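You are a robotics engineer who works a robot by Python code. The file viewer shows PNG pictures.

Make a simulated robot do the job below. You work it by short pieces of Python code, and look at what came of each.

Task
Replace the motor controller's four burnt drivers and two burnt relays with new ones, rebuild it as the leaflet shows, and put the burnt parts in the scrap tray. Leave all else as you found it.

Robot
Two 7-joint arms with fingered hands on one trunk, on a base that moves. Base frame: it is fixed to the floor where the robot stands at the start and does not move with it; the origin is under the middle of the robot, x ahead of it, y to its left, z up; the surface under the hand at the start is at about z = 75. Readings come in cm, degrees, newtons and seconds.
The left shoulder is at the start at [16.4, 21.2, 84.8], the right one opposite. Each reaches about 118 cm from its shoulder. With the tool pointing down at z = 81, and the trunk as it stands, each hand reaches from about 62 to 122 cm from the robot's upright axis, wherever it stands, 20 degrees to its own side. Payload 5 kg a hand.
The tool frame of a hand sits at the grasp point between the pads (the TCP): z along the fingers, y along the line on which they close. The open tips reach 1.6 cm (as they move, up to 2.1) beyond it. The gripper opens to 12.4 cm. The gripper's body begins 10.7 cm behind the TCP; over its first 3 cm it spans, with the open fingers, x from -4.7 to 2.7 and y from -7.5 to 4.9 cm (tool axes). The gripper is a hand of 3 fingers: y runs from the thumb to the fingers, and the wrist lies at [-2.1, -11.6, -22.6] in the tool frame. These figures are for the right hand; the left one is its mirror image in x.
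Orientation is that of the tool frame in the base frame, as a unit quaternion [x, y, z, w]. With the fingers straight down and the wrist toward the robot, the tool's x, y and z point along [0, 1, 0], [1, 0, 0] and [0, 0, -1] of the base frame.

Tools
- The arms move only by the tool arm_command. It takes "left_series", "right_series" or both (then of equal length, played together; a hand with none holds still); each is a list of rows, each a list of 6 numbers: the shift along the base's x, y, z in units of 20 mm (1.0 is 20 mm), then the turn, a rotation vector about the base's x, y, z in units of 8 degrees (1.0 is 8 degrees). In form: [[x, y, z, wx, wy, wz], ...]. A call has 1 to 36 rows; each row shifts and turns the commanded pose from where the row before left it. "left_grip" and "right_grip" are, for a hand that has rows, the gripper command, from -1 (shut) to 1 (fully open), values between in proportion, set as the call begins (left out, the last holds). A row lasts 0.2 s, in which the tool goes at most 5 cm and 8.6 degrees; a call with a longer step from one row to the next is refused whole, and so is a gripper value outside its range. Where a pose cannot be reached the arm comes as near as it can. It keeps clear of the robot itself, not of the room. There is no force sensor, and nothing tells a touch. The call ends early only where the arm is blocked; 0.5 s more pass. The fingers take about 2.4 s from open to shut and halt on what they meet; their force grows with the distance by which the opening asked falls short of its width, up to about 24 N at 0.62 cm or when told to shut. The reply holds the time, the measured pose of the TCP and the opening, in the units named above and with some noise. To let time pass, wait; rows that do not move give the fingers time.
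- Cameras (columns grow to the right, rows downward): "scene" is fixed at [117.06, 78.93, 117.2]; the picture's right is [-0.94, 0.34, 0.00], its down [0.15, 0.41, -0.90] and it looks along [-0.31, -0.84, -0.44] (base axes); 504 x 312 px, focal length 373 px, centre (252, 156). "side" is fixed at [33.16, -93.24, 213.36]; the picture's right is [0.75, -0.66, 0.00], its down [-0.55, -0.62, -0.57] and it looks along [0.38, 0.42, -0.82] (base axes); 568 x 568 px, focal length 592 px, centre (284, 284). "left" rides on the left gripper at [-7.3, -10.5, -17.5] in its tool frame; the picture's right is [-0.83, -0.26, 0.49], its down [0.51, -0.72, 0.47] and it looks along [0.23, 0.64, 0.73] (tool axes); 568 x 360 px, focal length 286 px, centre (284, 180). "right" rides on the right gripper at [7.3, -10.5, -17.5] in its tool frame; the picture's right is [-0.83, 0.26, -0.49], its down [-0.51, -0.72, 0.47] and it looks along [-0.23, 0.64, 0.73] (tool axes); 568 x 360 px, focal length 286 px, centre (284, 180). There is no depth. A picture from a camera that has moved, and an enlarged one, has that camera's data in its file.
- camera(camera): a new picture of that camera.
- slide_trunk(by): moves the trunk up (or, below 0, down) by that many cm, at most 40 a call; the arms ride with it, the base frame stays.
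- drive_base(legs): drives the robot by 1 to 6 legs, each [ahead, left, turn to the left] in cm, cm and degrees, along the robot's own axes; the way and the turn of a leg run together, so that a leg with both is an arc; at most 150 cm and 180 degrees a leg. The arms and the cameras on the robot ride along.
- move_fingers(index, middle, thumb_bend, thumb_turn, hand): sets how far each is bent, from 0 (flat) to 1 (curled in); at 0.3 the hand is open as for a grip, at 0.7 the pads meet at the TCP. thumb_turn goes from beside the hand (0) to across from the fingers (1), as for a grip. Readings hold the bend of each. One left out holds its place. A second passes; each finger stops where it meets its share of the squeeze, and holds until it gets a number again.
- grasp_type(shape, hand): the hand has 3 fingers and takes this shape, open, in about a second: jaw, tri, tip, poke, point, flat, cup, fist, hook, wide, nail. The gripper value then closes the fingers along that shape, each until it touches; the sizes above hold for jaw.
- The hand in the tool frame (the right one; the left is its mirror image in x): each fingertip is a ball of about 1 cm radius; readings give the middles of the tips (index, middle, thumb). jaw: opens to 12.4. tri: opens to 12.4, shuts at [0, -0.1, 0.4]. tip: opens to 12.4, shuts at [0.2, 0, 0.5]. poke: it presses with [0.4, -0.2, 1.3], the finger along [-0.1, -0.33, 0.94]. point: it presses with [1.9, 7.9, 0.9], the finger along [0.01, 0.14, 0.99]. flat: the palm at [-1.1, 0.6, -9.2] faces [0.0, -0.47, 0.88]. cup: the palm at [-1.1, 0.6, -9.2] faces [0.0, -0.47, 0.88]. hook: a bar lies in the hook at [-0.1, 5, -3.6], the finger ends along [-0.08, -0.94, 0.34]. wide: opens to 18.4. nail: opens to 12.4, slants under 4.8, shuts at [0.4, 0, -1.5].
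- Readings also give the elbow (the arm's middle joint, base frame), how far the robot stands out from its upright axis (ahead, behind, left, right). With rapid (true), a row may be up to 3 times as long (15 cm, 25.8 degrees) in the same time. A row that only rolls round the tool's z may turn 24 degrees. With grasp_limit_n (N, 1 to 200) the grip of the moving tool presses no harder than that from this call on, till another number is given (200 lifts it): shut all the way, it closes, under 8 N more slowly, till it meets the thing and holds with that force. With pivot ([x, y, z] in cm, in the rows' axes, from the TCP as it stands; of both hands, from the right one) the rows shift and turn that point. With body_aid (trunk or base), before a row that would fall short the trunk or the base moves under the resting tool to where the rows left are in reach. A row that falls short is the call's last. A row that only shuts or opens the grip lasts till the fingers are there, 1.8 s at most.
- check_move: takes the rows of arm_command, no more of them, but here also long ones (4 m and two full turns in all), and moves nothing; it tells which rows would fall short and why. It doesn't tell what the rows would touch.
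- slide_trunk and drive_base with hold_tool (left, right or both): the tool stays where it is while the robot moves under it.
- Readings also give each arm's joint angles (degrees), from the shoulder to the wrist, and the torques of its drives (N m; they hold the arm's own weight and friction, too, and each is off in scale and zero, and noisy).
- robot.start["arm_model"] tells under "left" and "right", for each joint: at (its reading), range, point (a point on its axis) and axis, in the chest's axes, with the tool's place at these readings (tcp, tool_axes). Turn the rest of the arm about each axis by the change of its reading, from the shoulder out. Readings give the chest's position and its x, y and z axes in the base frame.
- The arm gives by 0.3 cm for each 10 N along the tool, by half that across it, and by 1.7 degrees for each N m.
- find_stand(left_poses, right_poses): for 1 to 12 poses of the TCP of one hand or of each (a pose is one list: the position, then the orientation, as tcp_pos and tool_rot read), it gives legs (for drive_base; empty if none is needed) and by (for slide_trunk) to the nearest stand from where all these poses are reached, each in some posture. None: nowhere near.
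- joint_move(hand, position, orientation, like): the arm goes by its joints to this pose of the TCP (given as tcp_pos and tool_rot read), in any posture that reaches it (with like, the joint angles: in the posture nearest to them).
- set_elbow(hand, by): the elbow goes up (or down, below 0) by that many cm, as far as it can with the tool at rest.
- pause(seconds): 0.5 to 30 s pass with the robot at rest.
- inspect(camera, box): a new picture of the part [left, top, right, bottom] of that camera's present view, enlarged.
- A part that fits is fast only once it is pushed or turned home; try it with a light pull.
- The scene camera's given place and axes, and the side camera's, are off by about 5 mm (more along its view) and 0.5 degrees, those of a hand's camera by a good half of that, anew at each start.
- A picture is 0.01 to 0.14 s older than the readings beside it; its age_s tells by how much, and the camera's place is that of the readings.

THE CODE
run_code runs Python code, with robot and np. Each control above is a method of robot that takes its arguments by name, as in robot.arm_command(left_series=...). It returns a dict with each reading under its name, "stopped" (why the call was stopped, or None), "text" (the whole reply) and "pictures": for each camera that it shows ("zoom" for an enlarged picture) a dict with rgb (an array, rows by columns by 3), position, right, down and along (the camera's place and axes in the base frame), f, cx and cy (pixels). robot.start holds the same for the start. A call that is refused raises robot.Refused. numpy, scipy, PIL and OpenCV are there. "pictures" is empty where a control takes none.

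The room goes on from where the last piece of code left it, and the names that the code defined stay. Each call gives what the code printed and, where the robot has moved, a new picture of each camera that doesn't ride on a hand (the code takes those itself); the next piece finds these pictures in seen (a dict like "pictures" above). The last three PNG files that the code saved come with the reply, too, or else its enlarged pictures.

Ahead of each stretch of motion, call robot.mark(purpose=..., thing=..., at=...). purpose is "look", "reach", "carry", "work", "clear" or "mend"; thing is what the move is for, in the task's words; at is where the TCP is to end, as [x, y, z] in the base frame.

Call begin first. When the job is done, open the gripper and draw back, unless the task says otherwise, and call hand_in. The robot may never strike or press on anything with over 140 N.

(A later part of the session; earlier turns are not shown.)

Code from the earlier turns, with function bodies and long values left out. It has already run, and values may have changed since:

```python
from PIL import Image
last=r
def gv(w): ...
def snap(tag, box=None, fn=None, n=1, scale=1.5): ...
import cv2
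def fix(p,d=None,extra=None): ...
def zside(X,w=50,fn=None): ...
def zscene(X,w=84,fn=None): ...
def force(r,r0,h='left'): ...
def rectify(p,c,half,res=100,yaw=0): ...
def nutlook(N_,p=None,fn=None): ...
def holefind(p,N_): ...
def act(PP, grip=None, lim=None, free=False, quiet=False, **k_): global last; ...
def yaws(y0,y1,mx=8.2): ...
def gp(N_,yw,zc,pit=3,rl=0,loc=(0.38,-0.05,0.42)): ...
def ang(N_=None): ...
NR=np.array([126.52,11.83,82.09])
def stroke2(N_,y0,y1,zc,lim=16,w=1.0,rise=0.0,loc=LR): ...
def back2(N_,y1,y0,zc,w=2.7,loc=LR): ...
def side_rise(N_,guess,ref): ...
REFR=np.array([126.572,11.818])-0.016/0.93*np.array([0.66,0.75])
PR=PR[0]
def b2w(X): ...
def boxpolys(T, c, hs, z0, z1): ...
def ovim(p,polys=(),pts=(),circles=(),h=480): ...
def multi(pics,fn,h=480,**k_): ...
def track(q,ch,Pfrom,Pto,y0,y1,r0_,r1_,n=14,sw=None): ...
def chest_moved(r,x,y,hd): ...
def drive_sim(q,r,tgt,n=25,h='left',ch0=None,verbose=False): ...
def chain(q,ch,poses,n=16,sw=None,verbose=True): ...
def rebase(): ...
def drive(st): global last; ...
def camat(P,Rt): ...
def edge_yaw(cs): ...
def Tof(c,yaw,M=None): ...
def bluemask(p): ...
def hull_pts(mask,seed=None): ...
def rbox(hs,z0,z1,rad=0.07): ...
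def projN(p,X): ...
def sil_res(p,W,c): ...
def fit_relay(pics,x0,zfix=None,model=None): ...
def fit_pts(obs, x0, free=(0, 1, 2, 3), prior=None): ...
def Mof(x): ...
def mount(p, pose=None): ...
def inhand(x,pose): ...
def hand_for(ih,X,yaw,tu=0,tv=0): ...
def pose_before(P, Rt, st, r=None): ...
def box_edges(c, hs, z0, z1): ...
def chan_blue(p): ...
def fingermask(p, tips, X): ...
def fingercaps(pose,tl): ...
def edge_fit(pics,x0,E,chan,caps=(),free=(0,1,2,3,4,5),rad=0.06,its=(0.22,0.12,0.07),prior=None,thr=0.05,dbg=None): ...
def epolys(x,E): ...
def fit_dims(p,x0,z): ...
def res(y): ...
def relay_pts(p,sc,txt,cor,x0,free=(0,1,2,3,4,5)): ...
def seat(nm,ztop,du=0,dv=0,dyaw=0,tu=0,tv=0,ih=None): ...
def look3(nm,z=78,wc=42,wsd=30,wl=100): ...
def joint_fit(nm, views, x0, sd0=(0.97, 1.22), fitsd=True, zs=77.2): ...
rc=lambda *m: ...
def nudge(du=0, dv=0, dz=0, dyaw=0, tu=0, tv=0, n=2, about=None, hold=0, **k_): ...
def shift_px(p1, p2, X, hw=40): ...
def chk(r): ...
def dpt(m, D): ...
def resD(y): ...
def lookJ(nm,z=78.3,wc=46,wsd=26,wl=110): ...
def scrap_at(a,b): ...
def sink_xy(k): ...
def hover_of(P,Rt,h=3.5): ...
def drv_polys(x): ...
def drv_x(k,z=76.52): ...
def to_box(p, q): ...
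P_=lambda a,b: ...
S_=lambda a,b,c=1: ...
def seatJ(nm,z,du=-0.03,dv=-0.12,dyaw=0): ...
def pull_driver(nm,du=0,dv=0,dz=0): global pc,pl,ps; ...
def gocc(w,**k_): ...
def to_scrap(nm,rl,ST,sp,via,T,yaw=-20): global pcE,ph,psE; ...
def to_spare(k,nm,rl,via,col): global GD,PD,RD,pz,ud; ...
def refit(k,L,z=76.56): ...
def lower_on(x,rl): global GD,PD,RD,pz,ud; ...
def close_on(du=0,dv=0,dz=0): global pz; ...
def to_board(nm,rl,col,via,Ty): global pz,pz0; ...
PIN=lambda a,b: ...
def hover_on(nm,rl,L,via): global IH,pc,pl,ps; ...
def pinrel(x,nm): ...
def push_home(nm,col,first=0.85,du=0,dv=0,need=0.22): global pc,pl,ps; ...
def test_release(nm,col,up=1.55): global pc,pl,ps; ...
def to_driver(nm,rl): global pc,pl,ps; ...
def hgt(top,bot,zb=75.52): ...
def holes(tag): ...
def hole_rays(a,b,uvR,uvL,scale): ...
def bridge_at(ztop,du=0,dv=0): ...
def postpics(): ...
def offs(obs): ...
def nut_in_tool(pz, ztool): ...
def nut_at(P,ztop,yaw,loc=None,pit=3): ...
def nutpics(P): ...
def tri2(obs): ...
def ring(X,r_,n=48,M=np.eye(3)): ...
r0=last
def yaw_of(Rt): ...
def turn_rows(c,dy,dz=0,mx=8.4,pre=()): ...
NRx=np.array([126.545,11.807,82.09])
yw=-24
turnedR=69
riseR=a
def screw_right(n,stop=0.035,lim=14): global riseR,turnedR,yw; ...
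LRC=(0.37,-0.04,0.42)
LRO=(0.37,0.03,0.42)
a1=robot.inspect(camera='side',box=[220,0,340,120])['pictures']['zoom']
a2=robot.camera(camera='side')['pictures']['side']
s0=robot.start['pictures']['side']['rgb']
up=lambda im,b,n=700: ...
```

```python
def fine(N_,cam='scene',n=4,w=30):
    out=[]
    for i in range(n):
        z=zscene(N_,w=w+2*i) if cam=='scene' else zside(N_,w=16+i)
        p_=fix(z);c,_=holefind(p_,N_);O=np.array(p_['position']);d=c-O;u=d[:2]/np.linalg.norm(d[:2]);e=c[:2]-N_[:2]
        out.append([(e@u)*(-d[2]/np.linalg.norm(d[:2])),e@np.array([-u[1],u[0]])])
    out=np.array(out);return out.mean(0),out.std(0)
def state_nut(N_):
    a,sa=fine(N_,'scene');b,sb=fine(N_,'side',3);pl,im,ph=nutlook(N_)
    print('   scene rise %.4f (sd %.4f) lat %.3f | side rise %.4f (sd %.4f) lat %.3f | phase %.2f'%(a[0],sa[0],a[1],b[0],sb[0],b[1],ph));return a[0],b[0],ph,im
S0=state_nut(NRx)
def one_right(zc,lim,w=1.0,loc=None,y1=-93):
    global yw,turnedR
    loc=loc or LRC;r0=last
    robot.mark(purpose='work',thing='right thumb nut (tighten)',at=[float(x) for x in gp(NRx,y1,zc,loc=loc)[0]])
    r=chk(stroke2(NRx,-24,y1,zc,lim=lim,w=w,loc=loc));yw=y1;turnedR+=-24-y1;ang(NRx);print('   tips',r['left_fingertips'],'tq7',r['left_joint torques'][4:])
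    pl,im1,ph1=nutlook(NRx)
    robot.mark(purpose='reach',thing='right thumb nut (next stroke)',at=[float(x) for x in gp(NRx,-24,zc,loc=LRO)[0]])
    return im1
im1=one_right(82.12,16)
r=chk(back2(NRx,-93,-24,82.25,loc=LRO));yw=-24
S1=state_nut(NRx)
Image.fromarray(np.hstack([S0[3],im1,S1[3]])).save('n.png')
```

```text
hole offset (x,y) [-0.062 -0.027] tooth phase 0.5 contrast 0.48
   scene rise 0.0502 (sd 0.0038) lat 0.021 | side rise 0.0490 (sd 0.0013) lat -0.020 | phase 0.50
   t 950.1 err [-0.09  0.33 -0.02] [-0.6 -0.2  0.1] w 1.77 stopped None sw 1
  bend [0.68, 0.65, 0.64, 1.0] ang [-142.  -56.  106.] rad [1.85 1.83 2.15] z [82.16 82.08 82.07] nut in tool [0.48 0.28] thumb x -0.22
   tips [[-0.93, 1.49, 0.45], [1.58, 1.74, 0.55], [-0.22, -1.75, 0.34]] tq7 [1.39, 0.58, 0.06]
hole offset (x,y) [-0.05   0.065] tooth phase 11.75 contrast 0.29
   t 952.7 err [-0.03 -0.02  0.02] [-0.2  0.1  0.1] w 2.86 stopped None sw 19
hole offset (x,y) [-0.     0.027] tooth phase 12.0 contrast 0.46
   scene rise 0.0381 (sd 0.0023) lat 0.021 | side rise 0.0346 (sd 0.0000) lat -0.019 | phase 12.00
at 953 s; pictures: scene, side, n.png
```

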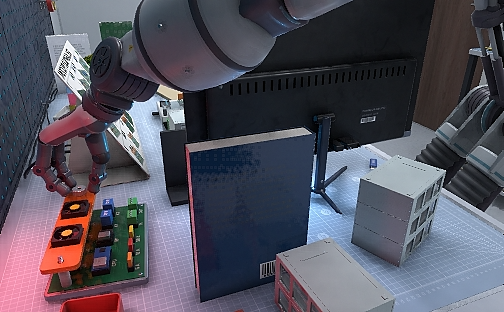

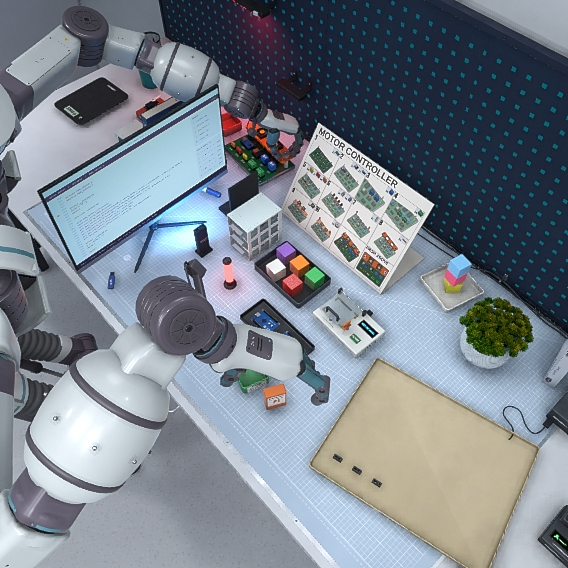

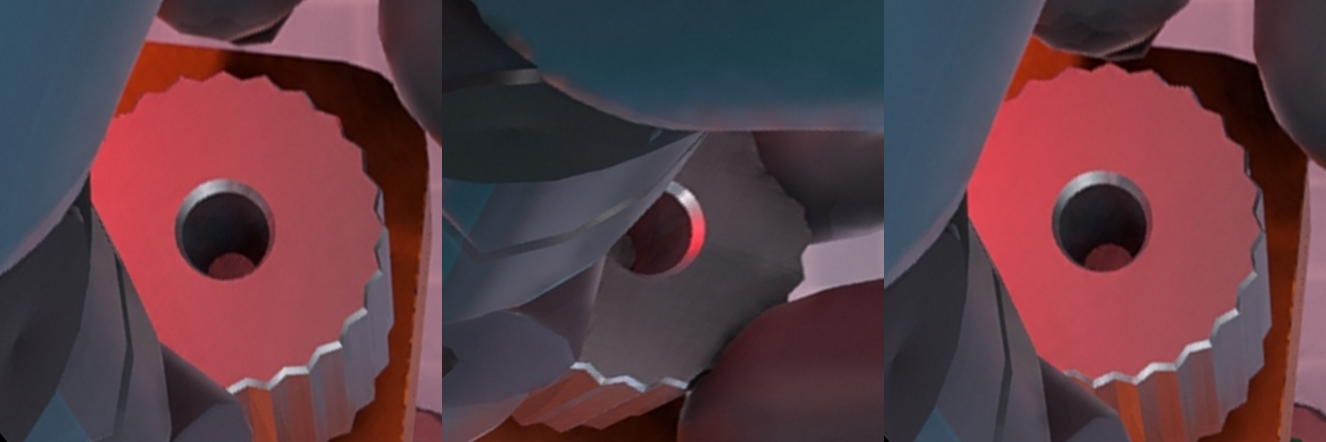

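```python
im1=one_right(82.1,20)
r=chk(back2(NRx,-93,-24,82.25,loc=LRO));yw=-24
S2=state_nut(NRx)
Image.fromarray(np.hstack([S1[3],im1,S2[3]])).save('n.png')
```

```text
t 955.4 err [-0.23  0.07 -0.02] [-0.3 -0.1  0. ] w 1.43 stopped None sw 3
  bend [0.7, 0.66, 0.65, 1.0] ang [-142.  -59.  118.] rad [1.95 1.89 1.98] z [82.28 82.11 82.09] nut in tool [0.61 0.02] thumb x -0.41
   tips [[-0.86, 1.31, 0.3], [1.65, 1.59, 0.49], [-0.41, -1.68, 0.31]] tq7 [1.29, 0.59, -0.08]
hole offset (x,y) [-0.092  0.081] tooth phase 11.5 contrast 0.25
   t 958.1 err [-0.06  0.01 -0.01] [-0.   0.  -0.1] w 2.7 stopped None sw 19
hole offset (x,y) [-0.123  0.008] tooth phase 13.25 contrast 0.50
   scene rise 0.0321 (sd 0.0023) lat 0.021 | side rise 0.0269 (sd 0.0000) lat -0.021 | phase 13.25
at 958 s; pictures: scene, side, n.png
```

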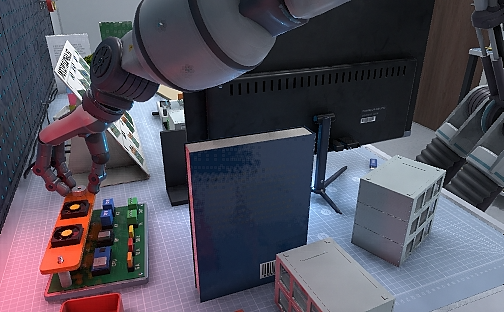

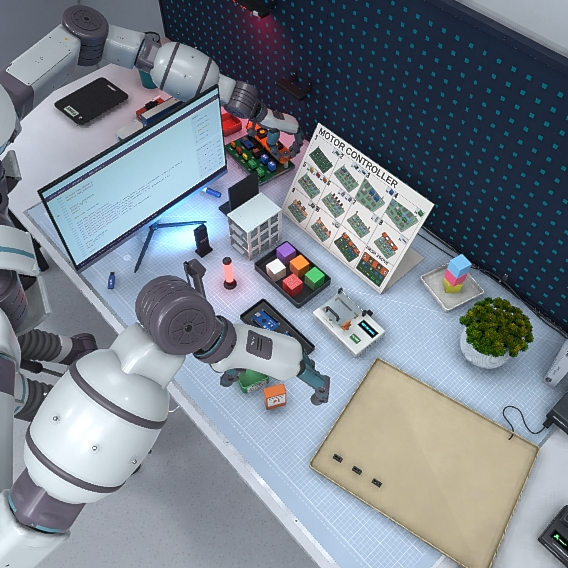

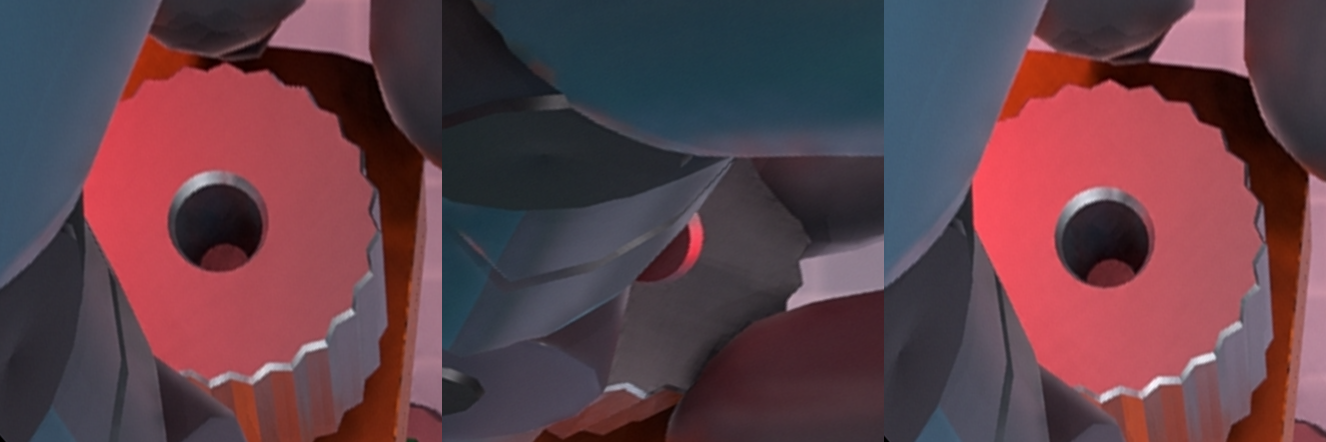

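```python
BREF=zscene(b2w([-4,4,78]),w=110)
def board_shift():
    z=zscene(b2w([-4,4,78]),w=110);s1=shift_px(BREF,z,b2w([-9.5,7.5,78]),22);s2=shift_px(BREF,z,b2w([-1.5,10.5,80.7]),22);return s1,s2
def tight_close(N_,y0,zc=81.85,loc=(0.45,-0.02,0.42),pit=3.5,ztop=82.2):
    global r0
    r0=last
    r=chk(act([gp(N_,y0,z,pit=pit,loc=loc) for z in np.linspace(ztop-0.15,zc,4)],grip=gv(0.3),lim=200,quiet=True));ang(N_);print('  F',force(last,r0).round(1))
def tight_turn(N_,dy,zc=81.85,loc=(0.45,-0.02,0.42),pit=3.5):
    global yw
    n=int(np.ceil(abs(dy)/7));r=chk(act([gp(N_,y,zc,pit=pit,loc=loc) for y in np.linspace(yw,yw+dy,n+1)[1:]],quiet=True));yw+=dy;ang(N_)
    print('  F',force(last,r0).round(1),r['left_fingertips'],'tq',r['left_joint torques'][4:],'board',board_shift());return nutlook(N_)
robot.mark(purpose='work',thing='right thumb nut (tighten)',at=[float(x) for x in gp(NRx,-64,81.85)[0]])
tight_close(NRx,-24);a0=nutlook(NRx)
a1=tight_turn(NRx,-20)
pl,pc,ps=nutpics(PR)
Image.fromarray(np.hstack([a0[1],a1[1]])).save('n.png');multi([pc,ps],'b.png',h=600)
```

```text
t 959.3 err [-0.1  -0.04  0.2 ] [ 0.1 -0.1 -0.2] w 1.5 stopped None sw 19
  bend [0.68, 0.65, 0.65, 1.0] ang [-70.   6. 174.] rad [1.81 2.02 1.84] z [82.19 82.08 82.14] nut in tool [0.52 0.05] thumb x -0.04
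  F [ 2.8  0.2 -5. ]
hole offset (x,y) [-0.069  0.019] tooth phase 13.25 contrast 0.32
   t 960.4 err [-0.09 -0.05  0.19] [ 0.4 -0.2  0.3] w 1.34 stopped None sw 20
  bend [0.69, 0.66, 0.66, 1.0] ang [-93. -11. 174.] rad [1.92 1.97 1.91] z [82.13 82.17 82.14] nut in tool [0.54 0.02] thumb x -0.63
  F [ 2.4 -1.4 -2.7] [[-0.91, 1.27, 0.4], [1.61, 1.68, 0.4], [-0.63, -1.48, 0.23]] tq [-0.13, 1.23, -0.06] board ((array([0., 0.]), 1.0), (array([0., 0.]), 1.0))
hole offset (x,y) [0.273 0.1  ] tooth phase 1.5 contrast 0.08
at 960 s; pictures: scene, side, n.png, b.png
```

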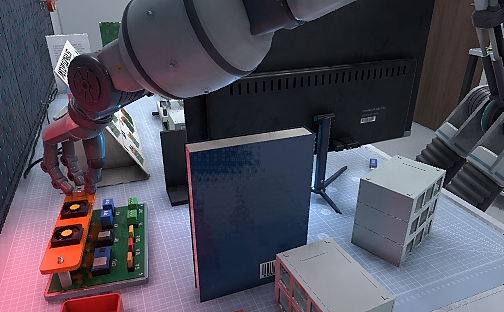

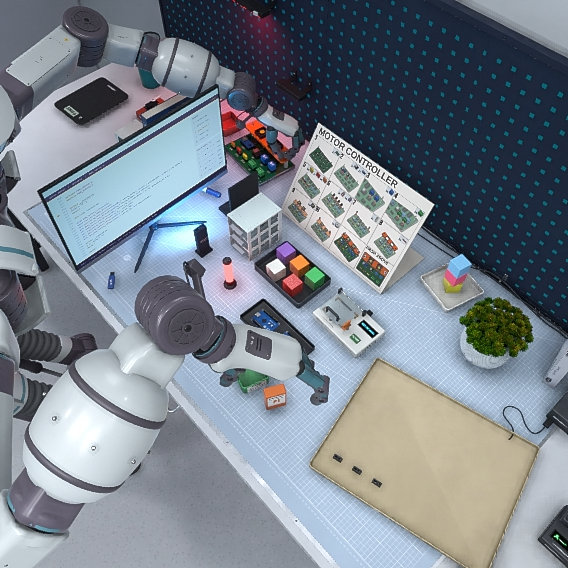

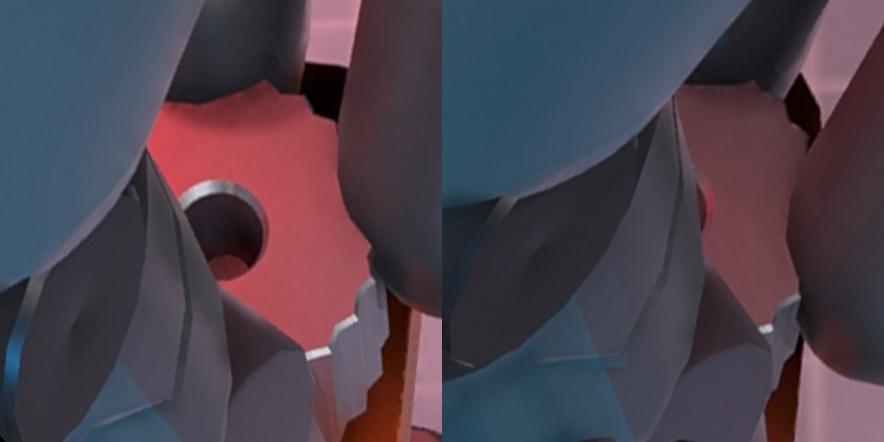

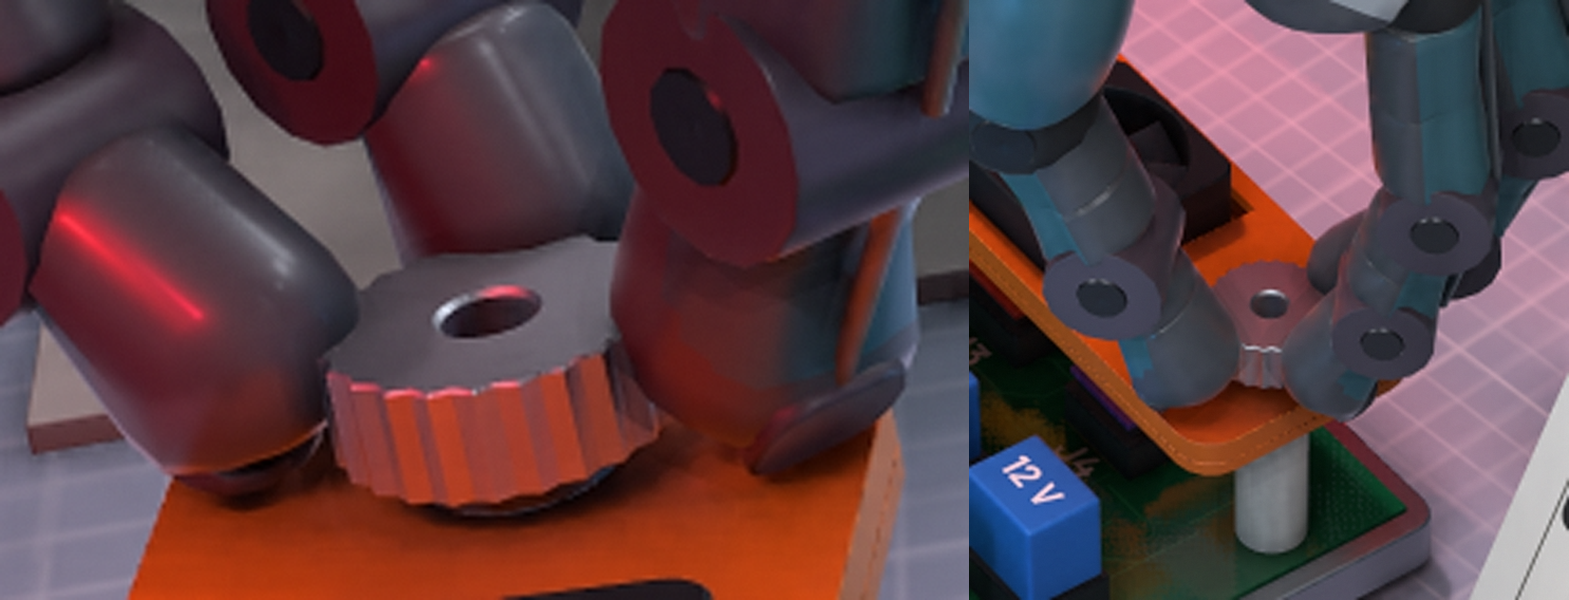

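```python
def phase_fixed(z,N_,a0,a1,show=False):
    # tooth phase from the near rim; picture angles: 90 is +x, 180 is +y
    p_=fix(z);c,_=holefind(p_,N_);im=rectify(p_,c,1.7,130)
    g=cv2.GaussianBlur(im.astype(np.float32),(0,0),1.5);m=np.sqrt(np.sqrt((cv2.Sobel(g,cv2.CV_32F,1,0)**2+cv2.Sobel(g,cv2.CV_32F,0,1)**2).sum(2)))
    a=np.arange(a0,a1,0.5);best=[]
    for ph in np.arange(0,15,0.25):
        t=((a-ph)%15)/15;s=[]
        for R_ in (155,157,159.5,162):
            rad=R_-11*np.minimum(t,1-t)*2
            s.append(cv2.remap(m,(220.5+rad*np.cos(np.radians(a))).astype(np.float32)[None],(220.5-rad*np.sin(np.radians(a))).astype(np.float32)[None],cv2.INTER_LINEAR).mean())
        best.append(max(s))
    best=np.array(best);return best.argmax()*0.25,round(float((best.max()-best.min())/best.mean()),2),im
def flutes(z,N_,a0,a1,dz=-0.45):
    # brightness round the knurled side, against the picture angle
    p_=fix(z);a=np.arange(a0,a1,0.25);zz=np.linspace(-0.1,-0.8,30)
    X=np.array(N_)+np.stack([1.19*np.sin(np.radians(a))[None].repeat(30,0),-1.19*np.cos(np.radians(a))[None].repeat(30,0),zz[:,None].repeat(len(a),1)],-1)
    d=X-np.array(p_['position']);al=d@np.array(p_['along'])
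    return cv2.remap(np.asarray(p_['rgb']),(p_['cx']+p_['f']*(d@np.array(p_['right']))/al-.5).astype(np.float32),(p_['cy']+p_['f']*(d@np.array(p_['down']))/al-.5).astype(np.float32),cv2.INTER_CUBIC)
zc_=zscene(NRx,w=30);ph,ct,im=phase_fixed(zc_,NRx,120,215);print(ph,ct,fine(NRx,'scene'),fine(NRx,'side',3))
Image.fromarray(im).resize((884,884),Image.LANCZOS).save('n.png')
```

```text
12.25 0.14 (array([0.04 , 0.025]), array([0.003, 0.003])) (array([ 0.039, -0.022]), array([0.   , 0.003]))
at 960 s; pictures: n.png
```

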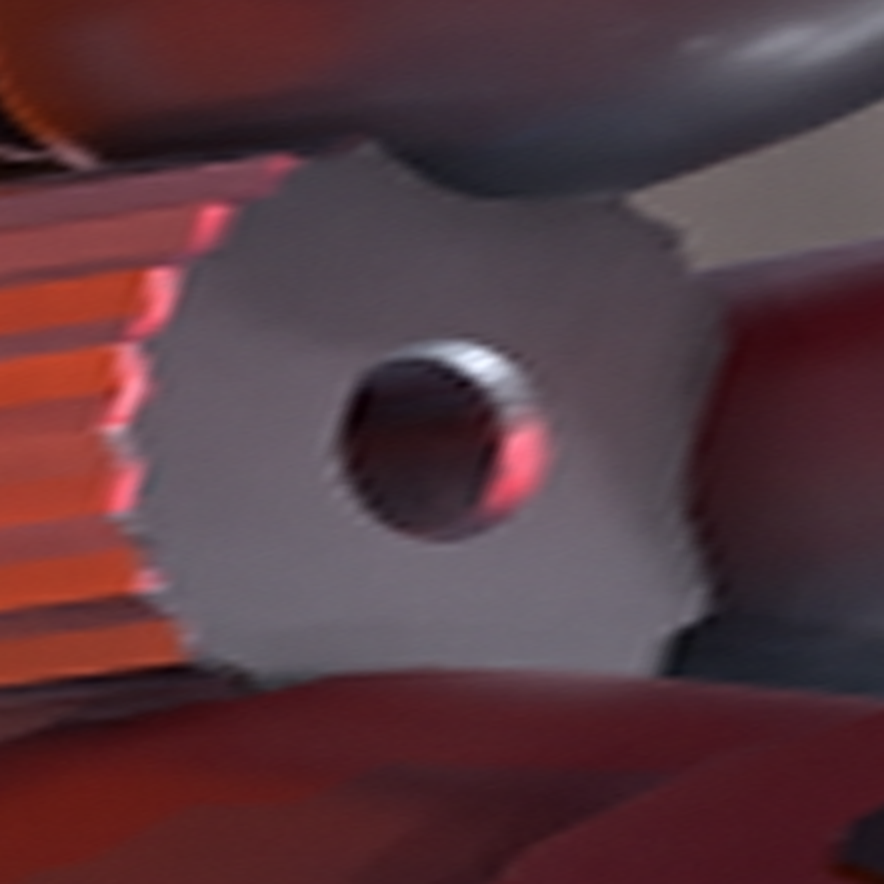

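```python
def sph(N_,a0=120,a1=215):
    z=zscene(N_,w=30);ph,ct,im=phase_fixed(z,N_,a0,a1);print('   scene phase',ph,ct);return z
Z0=zscene(NRx,w=30)
a2=tight_turn(NRx,-7,loc=(0.58,-0.02,0.42));Z1=sph(NRx)
multi([Z0,Z1],'b.png',h=560);Image.fromarray(np.hstack([a1[1],a2[1]])).save('n.png')
```

```text
t 961.1 err [-0.33 -0.08  0.21] [-0.   0.  -0.1] w 1.31 stopped None sw 16
  bend [0.72, 0.64, 0.66, 1.0] ang [-124.  -29.  167.] rad [1.79 1.83 1.92] z [82.38 82.05 82.13] nut in tool [0.89 0.13] thumb x -0.31
  F [4.6 2.3 0.6] [[-0.82, 0.68, 0.14], [1.56, 1.83, 0.54], [-0.31, -1.37, 0.27]] tq [-0.66, 1.72, -0.3] board ((array([0., 0.]), 1.0), (array([0., 0.]), 1.0))
hole offset (x,y) [-0.015 -0.154] tooth phase 3.0 contrast 0.06
   scene phase 9.75 0.14
at 961 s; pictures: scene, side, b.png, n.png
```

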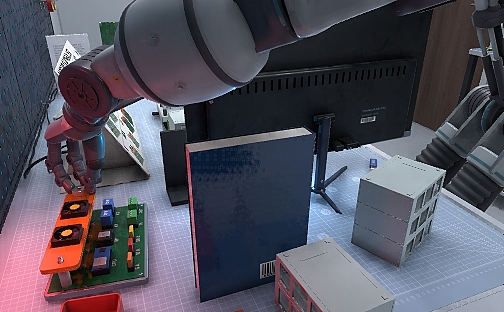

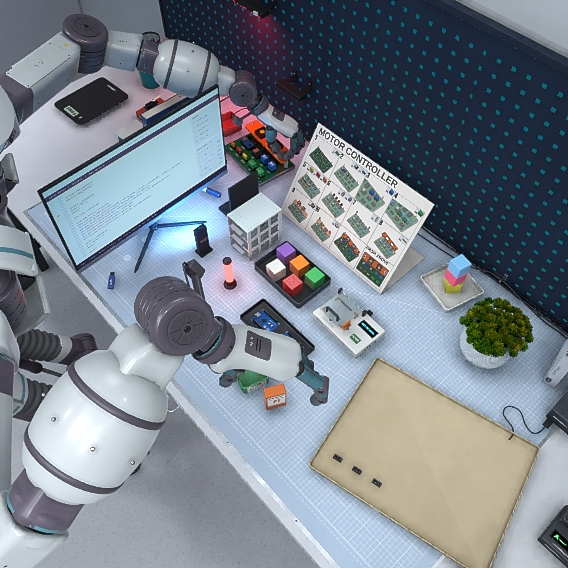

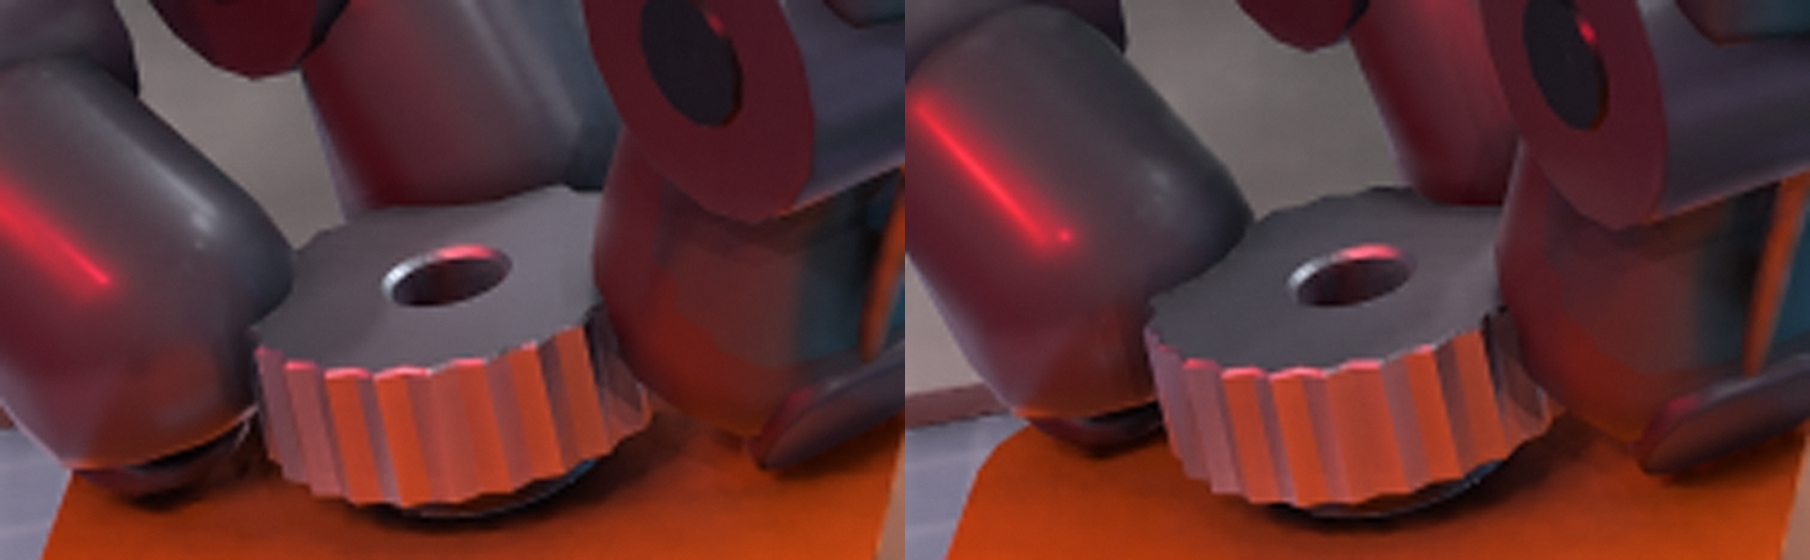

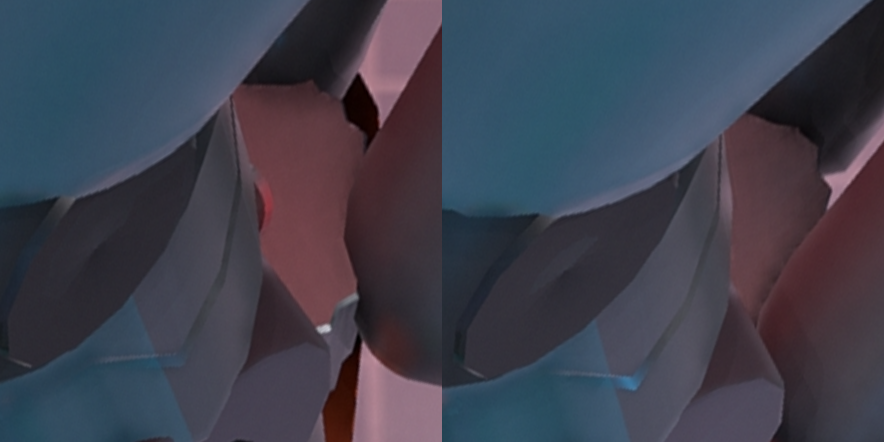

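```python
LTC=(-0.12,-0.02,0.42)
def regrip(N_,y0,loc,w=3.0,z=82.28,pit=3.0,loc0=None):
    global yw
    robot.mark(purpose='reach',thing='thumb nut (fresh grip)',at=[float(x) for x in gp(N_,y0,z,loc=loc)[0]])
    l0=np.array(loc0 or (0.5,0.03,0.42));l1=np.array([loc[0],0.0,0.42]);s=np.sign(y0-yw)
    PP=[gp(N_,yw+0.3*s,82.2,pit=pit,loc=l0),gp(N_,yw+0.6*s,z,pit=pit,loc=l0)]
    ys=yaws(yw,y0,8.5);PP+=[gp(N_,y,z,pit=pit,loc=l0+(l1-l0)*(i+1)/len(ys)) for i,y in enumerate(ys)]
    r=chk(act(PP,grip=gv(w),free=True,quiet=True));yw=y0;return r
regrip(NRx,-24,LTC,loc0=(0.58,0.03,0.42))
S3=state_nut(NRx);Z2=sph(NRx)
tight_close(NRx,-24,zc=81.9,loc=LTC,pit=3.0);Z3=sph(NRx)
a1=tight_turn(NRx,-7,zc=81.9,loc=LTC,pit=3.0);Z4=sph(NRx)
a2=tight_turn(NRx,-7,zc=81.9,loc=LTC,pit=3.0);Z5=sph(NRx)
multi([Z2,Z3],'a.png',h=500);multi([Z4,Z5],'b.png',h=500);Image.fromarray(np.hstack([S3[3],a1[1],a2[1]])).save('n.png')
```

```text
t 962.8 err [-0.08 -0.03  0.06] [-0.1 -0.3  0.1] w 3.18 stopped None sw 20
hole offset (x,y) [0.115 0.038] tooth phase 10.0 contrast 0.63
   scene rise 0.0311 (sd 0.0028) lat 0.022 | side rise 0.0278 (sd 0.0013) lat -0.020 | phase 10.00
   scene phase 9.75 0.15
   t 964.1 err [-0.02 -0.01  0.35] [-0.1 -0.1  0.1] w 1.74 stopped None sw 20
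  bend [0.63, 0.67, 0.64, 1.0] ang [-44.  25. 154.] rad [2.15 2.09 2.18] z [82.27 82.24 82.15] nut in tool [-0.1  -0.01] thumb x -0.02
  F [ 1.7 -0.2 -5.9]
   scene phase 10.25 0.17
   t 964.7 err [-0.13  0.09  0.2 ] [0.  0.1 0.1] w 1.61 stopped None sw 21
  bend [0.64, 0.7, 0.65, 1.0] ang [-52.  27. 149.] rad [1.9  2.1  1.89] z [82.1  82.25 82.13] nut in tool [-0.13  0.13] thumb x -0.12
  F [ 4.  -2.9 -5.4] [[-0.8, 1.91, 0.52], [1.65, 1.25, 0.33], [-0.12, -1.75, 0.3]] tq [-0.2, 1.25, 0.04] board ((array([0., 0.]), 1.0), (array([0., 0.]), 1.0))
hole offset (x,y) [ 0.096 -0.042] tooth phase 10.0 contrast 0.35
   scene phase 10.25 0.19
   t 965.4 err [-0.05  0.18  0.17] [0.  0.1 0.4] w 1.54 stopped None sw 22
  bend [0.64, 0.7, 0.65, 1.0] ang [-55.  24. 145.] rad [1.88 2.01 1.89] z [82.07 82.24 82.03] nut in tool [-0.23  0.13] thumb x -0.31
  F [ 1.9 -2.8 -3.6] [[-0.8, 1.91, 0.52], [1.54, 1.08, 0.3], [-0.31, -1.76, 0.37]] tq [0.09, 1.18, 0.17] board ((array([0., 0.]), 1.0), (array([0., 0.]), 1.0))
hole offset (x,y) [-0.015 -0.046] tooth phase 9.75 contrast 0.38
   scene phase 9.75 0.17
at 965 s; pictures: scene, side, a.png, b.png, n.png
```

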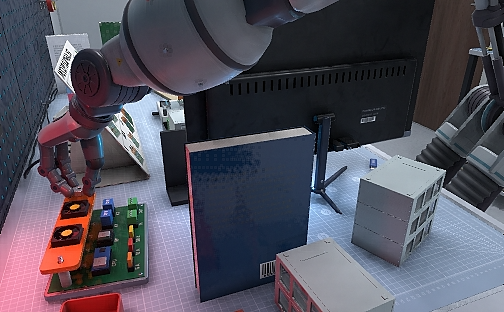

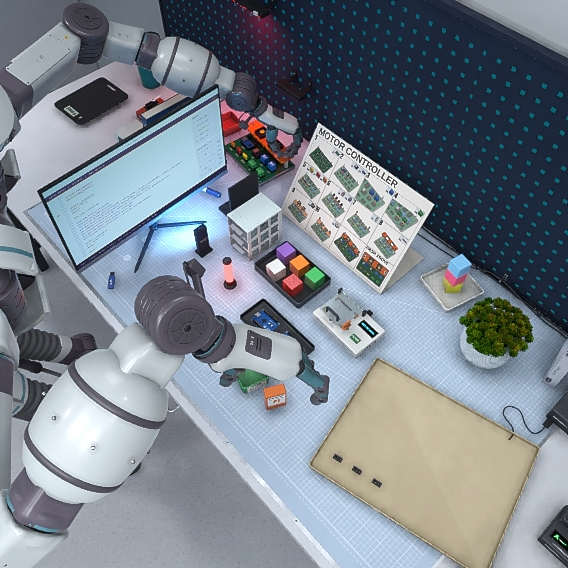

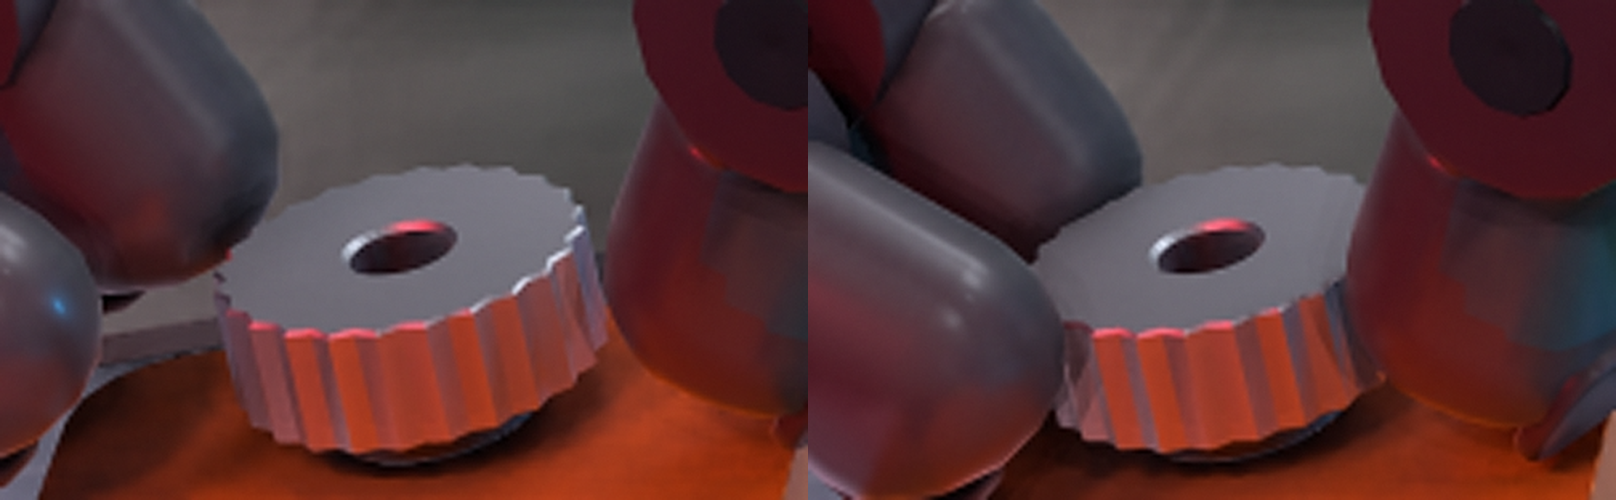

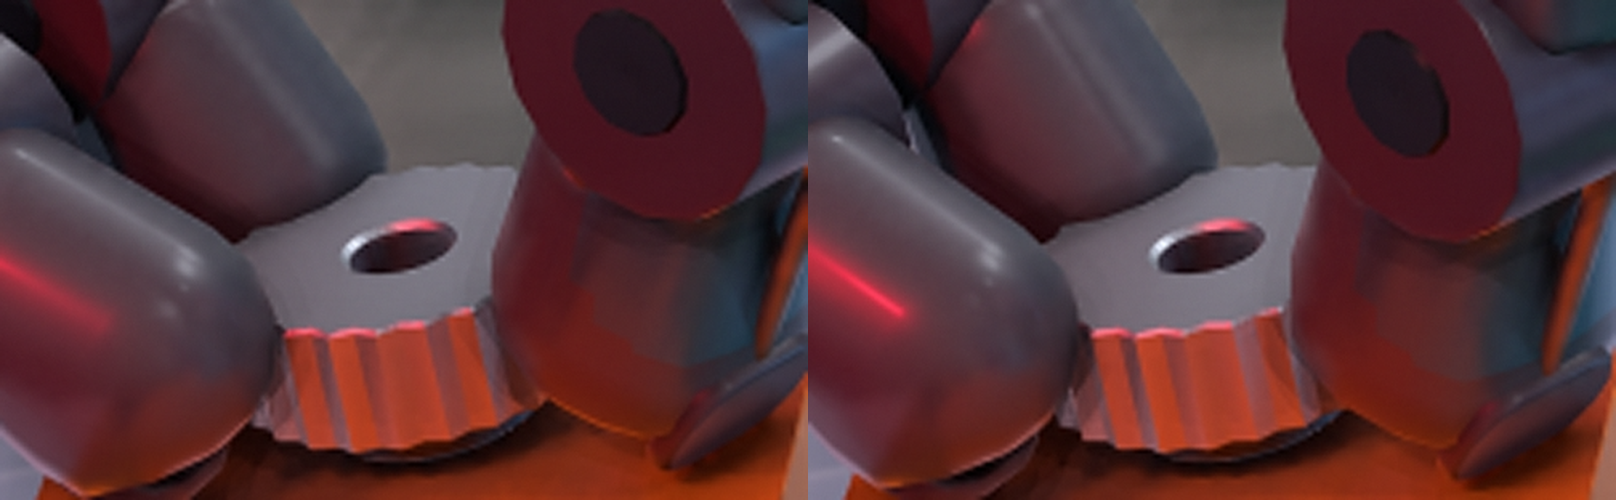

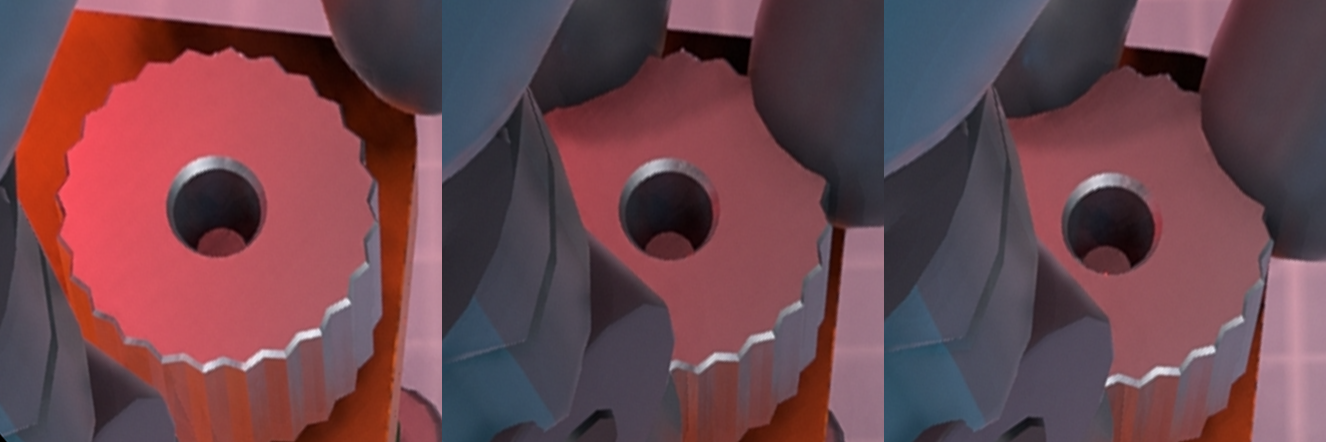

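```python
A_=[]
for l in (-0.02,0.05,0.08):
    a=tight_turn(NRx,-7,zc=81.9,loc=(l,-0.02,0.42),pit=3.0);A_.append(a[1]);Z=sph(NRx,150,200)
    if last['left_fingertips'][2][0]<-0.85:break
Image.fromarray(np.hstack(A_)).save('n.png');multi([Z],'b.png',h=500)
```

```text
t 966.1 err [0.   0.25 0.16] [ 0.1 -0.2  0.3] w 1.53 stopped None sw 19
  bend [0.64, 0.7, 0.65, 1.0] ang [-64.  18. 143.] rad [1.86 2.05 1.85] z [82.06 82.32 82.12] nut in tool [-0.2   0.15] thumb x -0.44
  F [ 2.9 -5.2 -3.9] [[-0.8, 1.91, 0.52], [1.63, 1.09, 0.22], [-0.44, -1.68, 0.27]] tq [0.35, 1.79, -0.09] board ((array([0., 0.]), 1.0), (array([0., 0.]), 1.0))
hole offset (x,y) [ 0.058 -0.096] tooth phase 8.25 contrast 0.40
   scene phase 8.25 0.12
   t 966.7 err [0.05 0.31 0.15] [ 0.3 -0.2  0.5] w 1.53 stopped None sw 15
  bend [0.64, 0.7, 0.65, 1.0] ang [-71.  13. 136.] rad [1.82 2.01 1.9 ] z [82.04 82.31 82.11] nut in tool [-0.18  0.2 ] thumb x -0.44
  F [-1.6 -5.2 -2.9] [[-0.8, 1.91, 0.52], [1.63, 1.09, 0.22], [-0.44, -1.68, 0.27]] tq [0.99, 1.06, 0.02] board ((array([0., 0.]), 1.0), (array([0., 0.]), 1.0))
hole offset (x,y) [0.023 0.062] tooth phase 2.25 contrast 0.29
   scene phase 2.75 0.18
   t 967.4 err [0.06 0.32 0.16] [0.  0.  0.4] w 1.52 stopped None sw 12
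  bend [0.64, 0.7, 0.65, 1.0] ang [-82.   6. 121.] rad [1.83 1.97 1.92] z [82.06 82.32 82.12] nut in tool [-0.14  0.22] thumb x -0.13
  F [-3.  -4.8 -2.1] [[-0.88, 1.89, 0.52], [1.63, 1.09, 0.22], [-0.13, -1.69, 0.27]] tq [1.16, 0.66, 0.01] board ((array([0., 0.]), 1.0), (array([0., 0.]), 1.0))
hole offset (x,y) [-0.077 -0.042] tooth phase 8.25 contrast 0.38
   scene phase 8.25 0.16
at 967 s; pictures: scene, side, n.png, b.png
```

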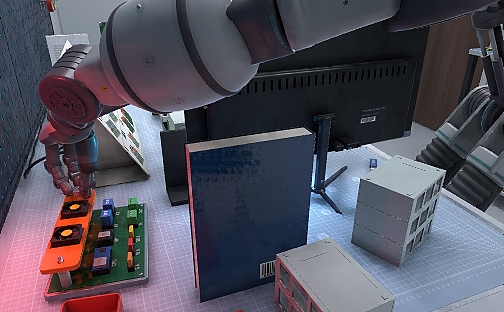

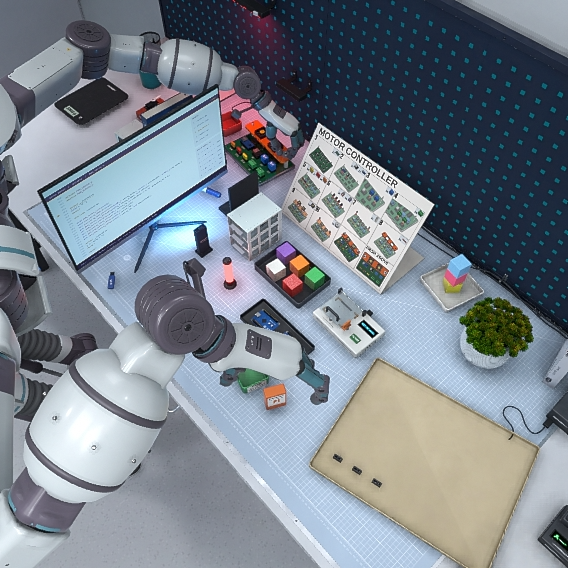

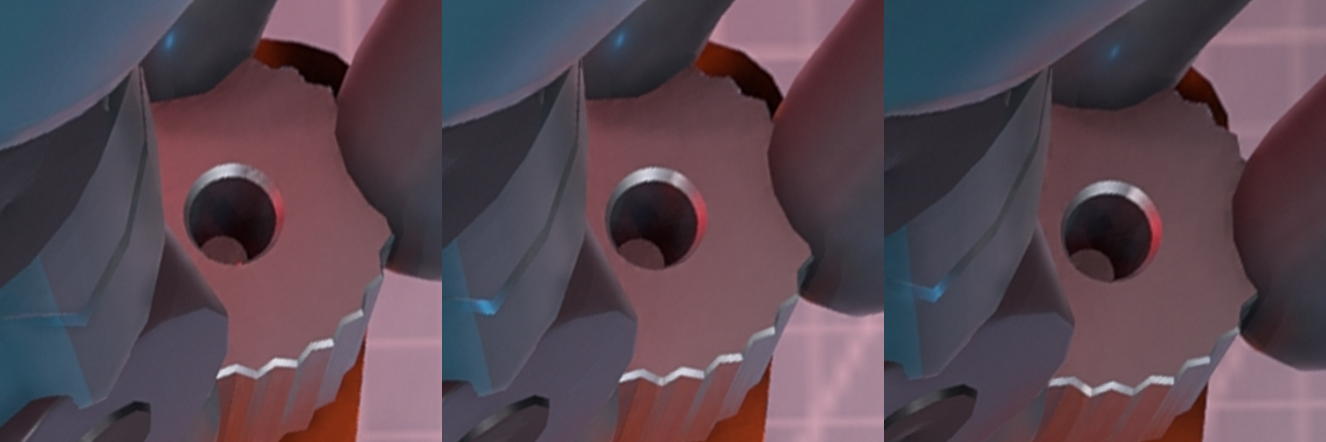

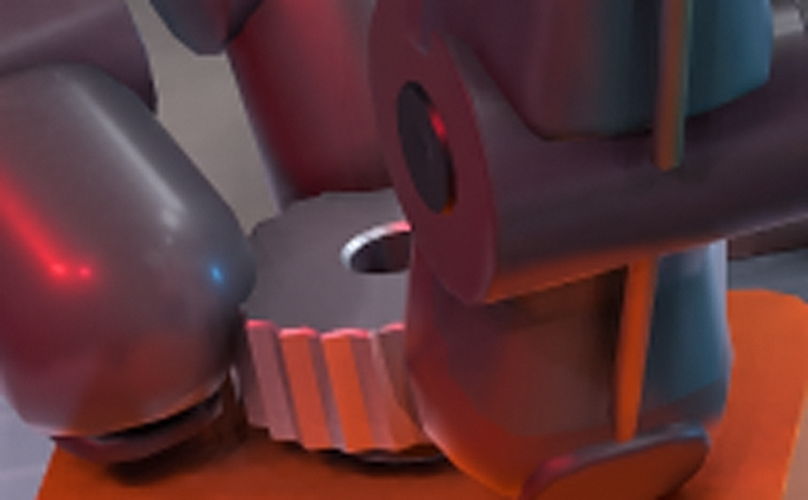

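```python
A_=[];php=8.25;tight=20.0
for i in range(5):
    a=tight_turn(NRx,-6.8,zc=81.9,loc=(0.06,-0.02,0.42),pit=3.0);A_.append(a[1]);d=(php-a[2]+2.5)%15-2.5;php=a[2];tight+=d;print('   nut turned',d,'total',tight,'yaw',yw)
    if last['left_fingertips'][2][0]<-0.8 or np.hypot(*force(last,r0)[:2])>15 or np.abs(board_shift()[0][0]).max()>0.1:break
Image.fromarray(np.hstack(A_[-4:])).save('n.png')
```

```text
t 968.0 err [0.07 0.31 0.17] [ 0.1 -0.4  0.7] w 1.52 stopped None sw 9
  bend [0.64, 0.7, 0.65, 1.0] ang [-89.  -5. 115.] rad [1.82 1.99 1.92] z [82.06 82.26 82.13] nut in tool [-0.14  0.23] thumb x -0.13
  F [-4.3 -4.6 -0.4] [[-0.88, 1.89, 0.52], [1.6, 1.22, 0.31], [-0.13, -1.69, 0.27]] tq [1.39, 0.36, 0.03] board ((array([0., 0.]), 0.99), (array([0., 0.]), 1.0))
hole offset (x,y) [-0.023  0.092] tooth phase 1.75 contrast 0.39
   nut turned 6.5 total 26.5 yaw -65.8
   t 968.5 err [0.18 0.32 0.19] [-0.2 -0.4  0.8] w 1.53 stopped None sw 7
  bend [0.64, 0.7, 0.65, 1.0] ang [-94.  -8. 106.] rad [1.8  1.96 1.92] z [82.1  82.32 82.14] nut in tool [-0.22  0.22] thumb x -0.13
  F [-5.5 -4.   0.2] [[-0.88, 1.89, 0.52], [1.55, 1.1, 0.26], [-0.13, -1.69, 0.27]] tq [1.49, 0.01, -0.01] board ((array([0., 0.]), 0.99), (array([0., 0.]), 0.99))
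hole offset (x,y) [ 0.038 -0.012] tooth phase 1.0 contrast 0.31
   nut turned 0.75 total 27.25 yaw -72.6
   t 969.3 err [0.16 0.27 0.2 ] [ 0.  -0.4  0.8] w 1.47 stopped None sw 6
  bend [0.64, 0.7, 0.65, 1.0] ang [-106.  -18.   98.] rad [1.87 2.04 1.98] z [82.12 82.25 82.17] nut in tool [-0.16  0.21] thumb x -0.03
  F [-5.9 -4.2  1.6] [[-1.01, 1.88, 0.49], [1.62, 1.22, 0.35], [-0.03, -1.75, 0.26]] tq [1.68, -0.09, 0.02] board ((array([0., 0.]), 0.99), (array([0., 0.]), 0.99))
hole offset (x,y) [-0.127  0.019] tooth phase 4.0 contrast 0.37
   nut turned 12.0 total 39.25 yaw -79.39999999999999
   t 969.9 err [0.22 0.26 0.21] [-0.2 -0.3  0.7] w 1.46 stopped None sw 4
  bend [0.64, 0.7, 0.65, 1.0] ang [-112.  -24.   90.] rad [1.85 2.05 1.99] z [82.14 82.26 82.17] nut in tool [-0.18  0.23] thumb x -0.03
  F [-8.1 -3.6  1.4] [[-1.01, 1.88, 0.49], [1.62, 1.22, 0.35], [-0.03, -1.75, 0.26]] tq [1.71, -0.75, 0.14] board ((array([0., 0.]), 0.99), (array([0., 0.]), 0.99))
hole offset (x,y) [-0.054  0.035] tooth phase 13.5 contrast 0.34
   nut turned 5.5 total 44.75 yaw -86.19999999999999
   t 970.6 err [0.26 0.03 0.09] [-0.1 -0.3  0.6] w 1.23 stopped None sw 3
  bend [0.66, 0.71, 0.66, 1.0] ang [-116.  -28.   38.] rad [1.84 1.9  1.93] z [82.12 82.26 82.42] nut in tool [-0.21  0.02] thumb x 1.26
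  F [-15.8   2.1   5. ] [[-0.93, 1.72, 0.38], [1.51, 0.84, 0.2], [1.26, -1.21, -0.07]] tq [1.42, -2.96, 0.43] board ((array([0., 0.]), 0.99), (array([0., 0.]), 0.99))
hole offset (x,y) [0.019 0.073] tooth phase 13.25 contrast 0.35
   nut turned 0.25 total 45.0 yaw -92.99999999999999
at 971 s; pictures: scene, side, n.png
```

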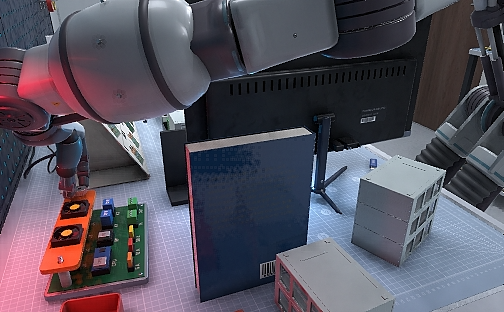

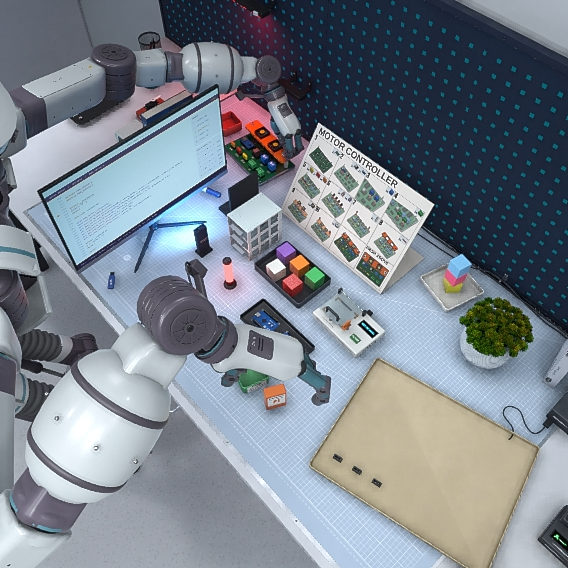

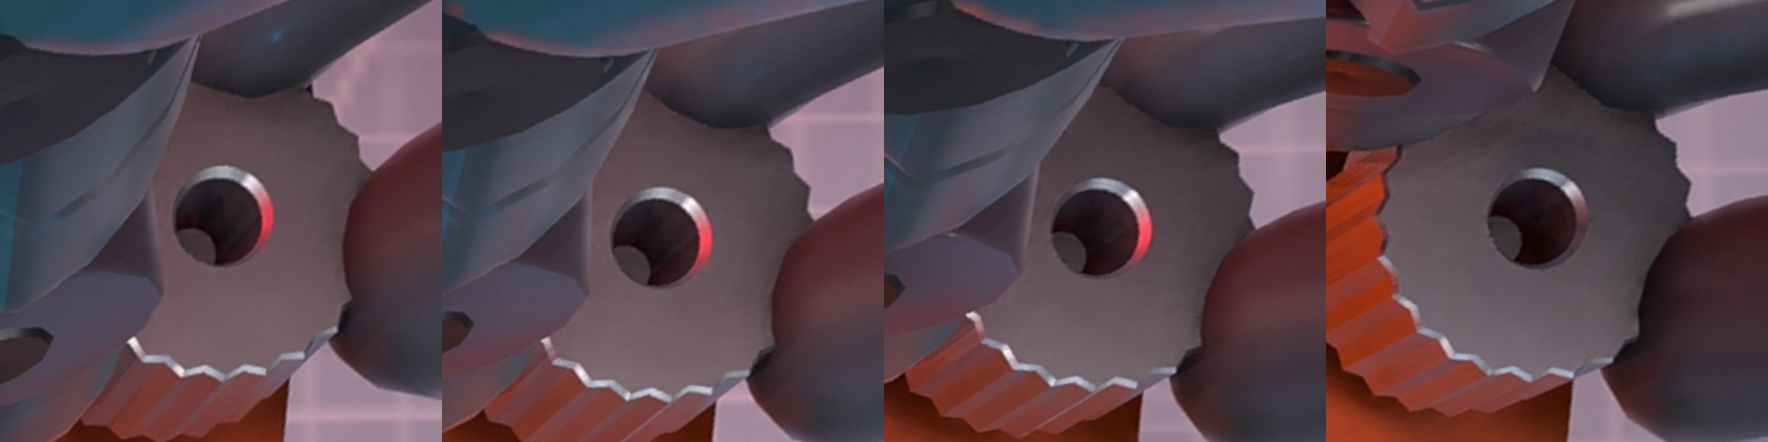

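```python
LTC=(-0.02,-0.02,0.42)
regrip(NRx,-24,LTC,loc0=(0.0,0.05,0.42))
S4=state_nut(NRx);print('side_rise',side_rise(NR,0.0,REFR)[:2],board_shift(),last['left_fingertips'])
pl,pc,ps=nutpics(PR);multi([pc,ps],'b.png',h=700)
```

```text
t 973.5 err [-0.    0.06 -0.03] [ 0.1 -0.2 -0.1] w 3.11 stopped None sw 21
hole offset (x,y) [-0.112 -0.019] tooth phase 13.75 contrast 0.56
   scene rise 0.0225 (sd 0.0032) lat 0.020 | side rise 0.0143 (sd 0.0000) lat -0.017 | phase 13.75
side_rise (np.float64(0.00977235396315791), np.float64(-0.0032311325541203445)) ((array([0., 0.]), 1.0), (array([0., 0.]), 0.99)) [[-0.9, 2.46, 0.55], [1.44, 2.39, 0.48], [0.02, -2.61, 0.33]]
at 973 s; pictures: scene, side, b.png
```

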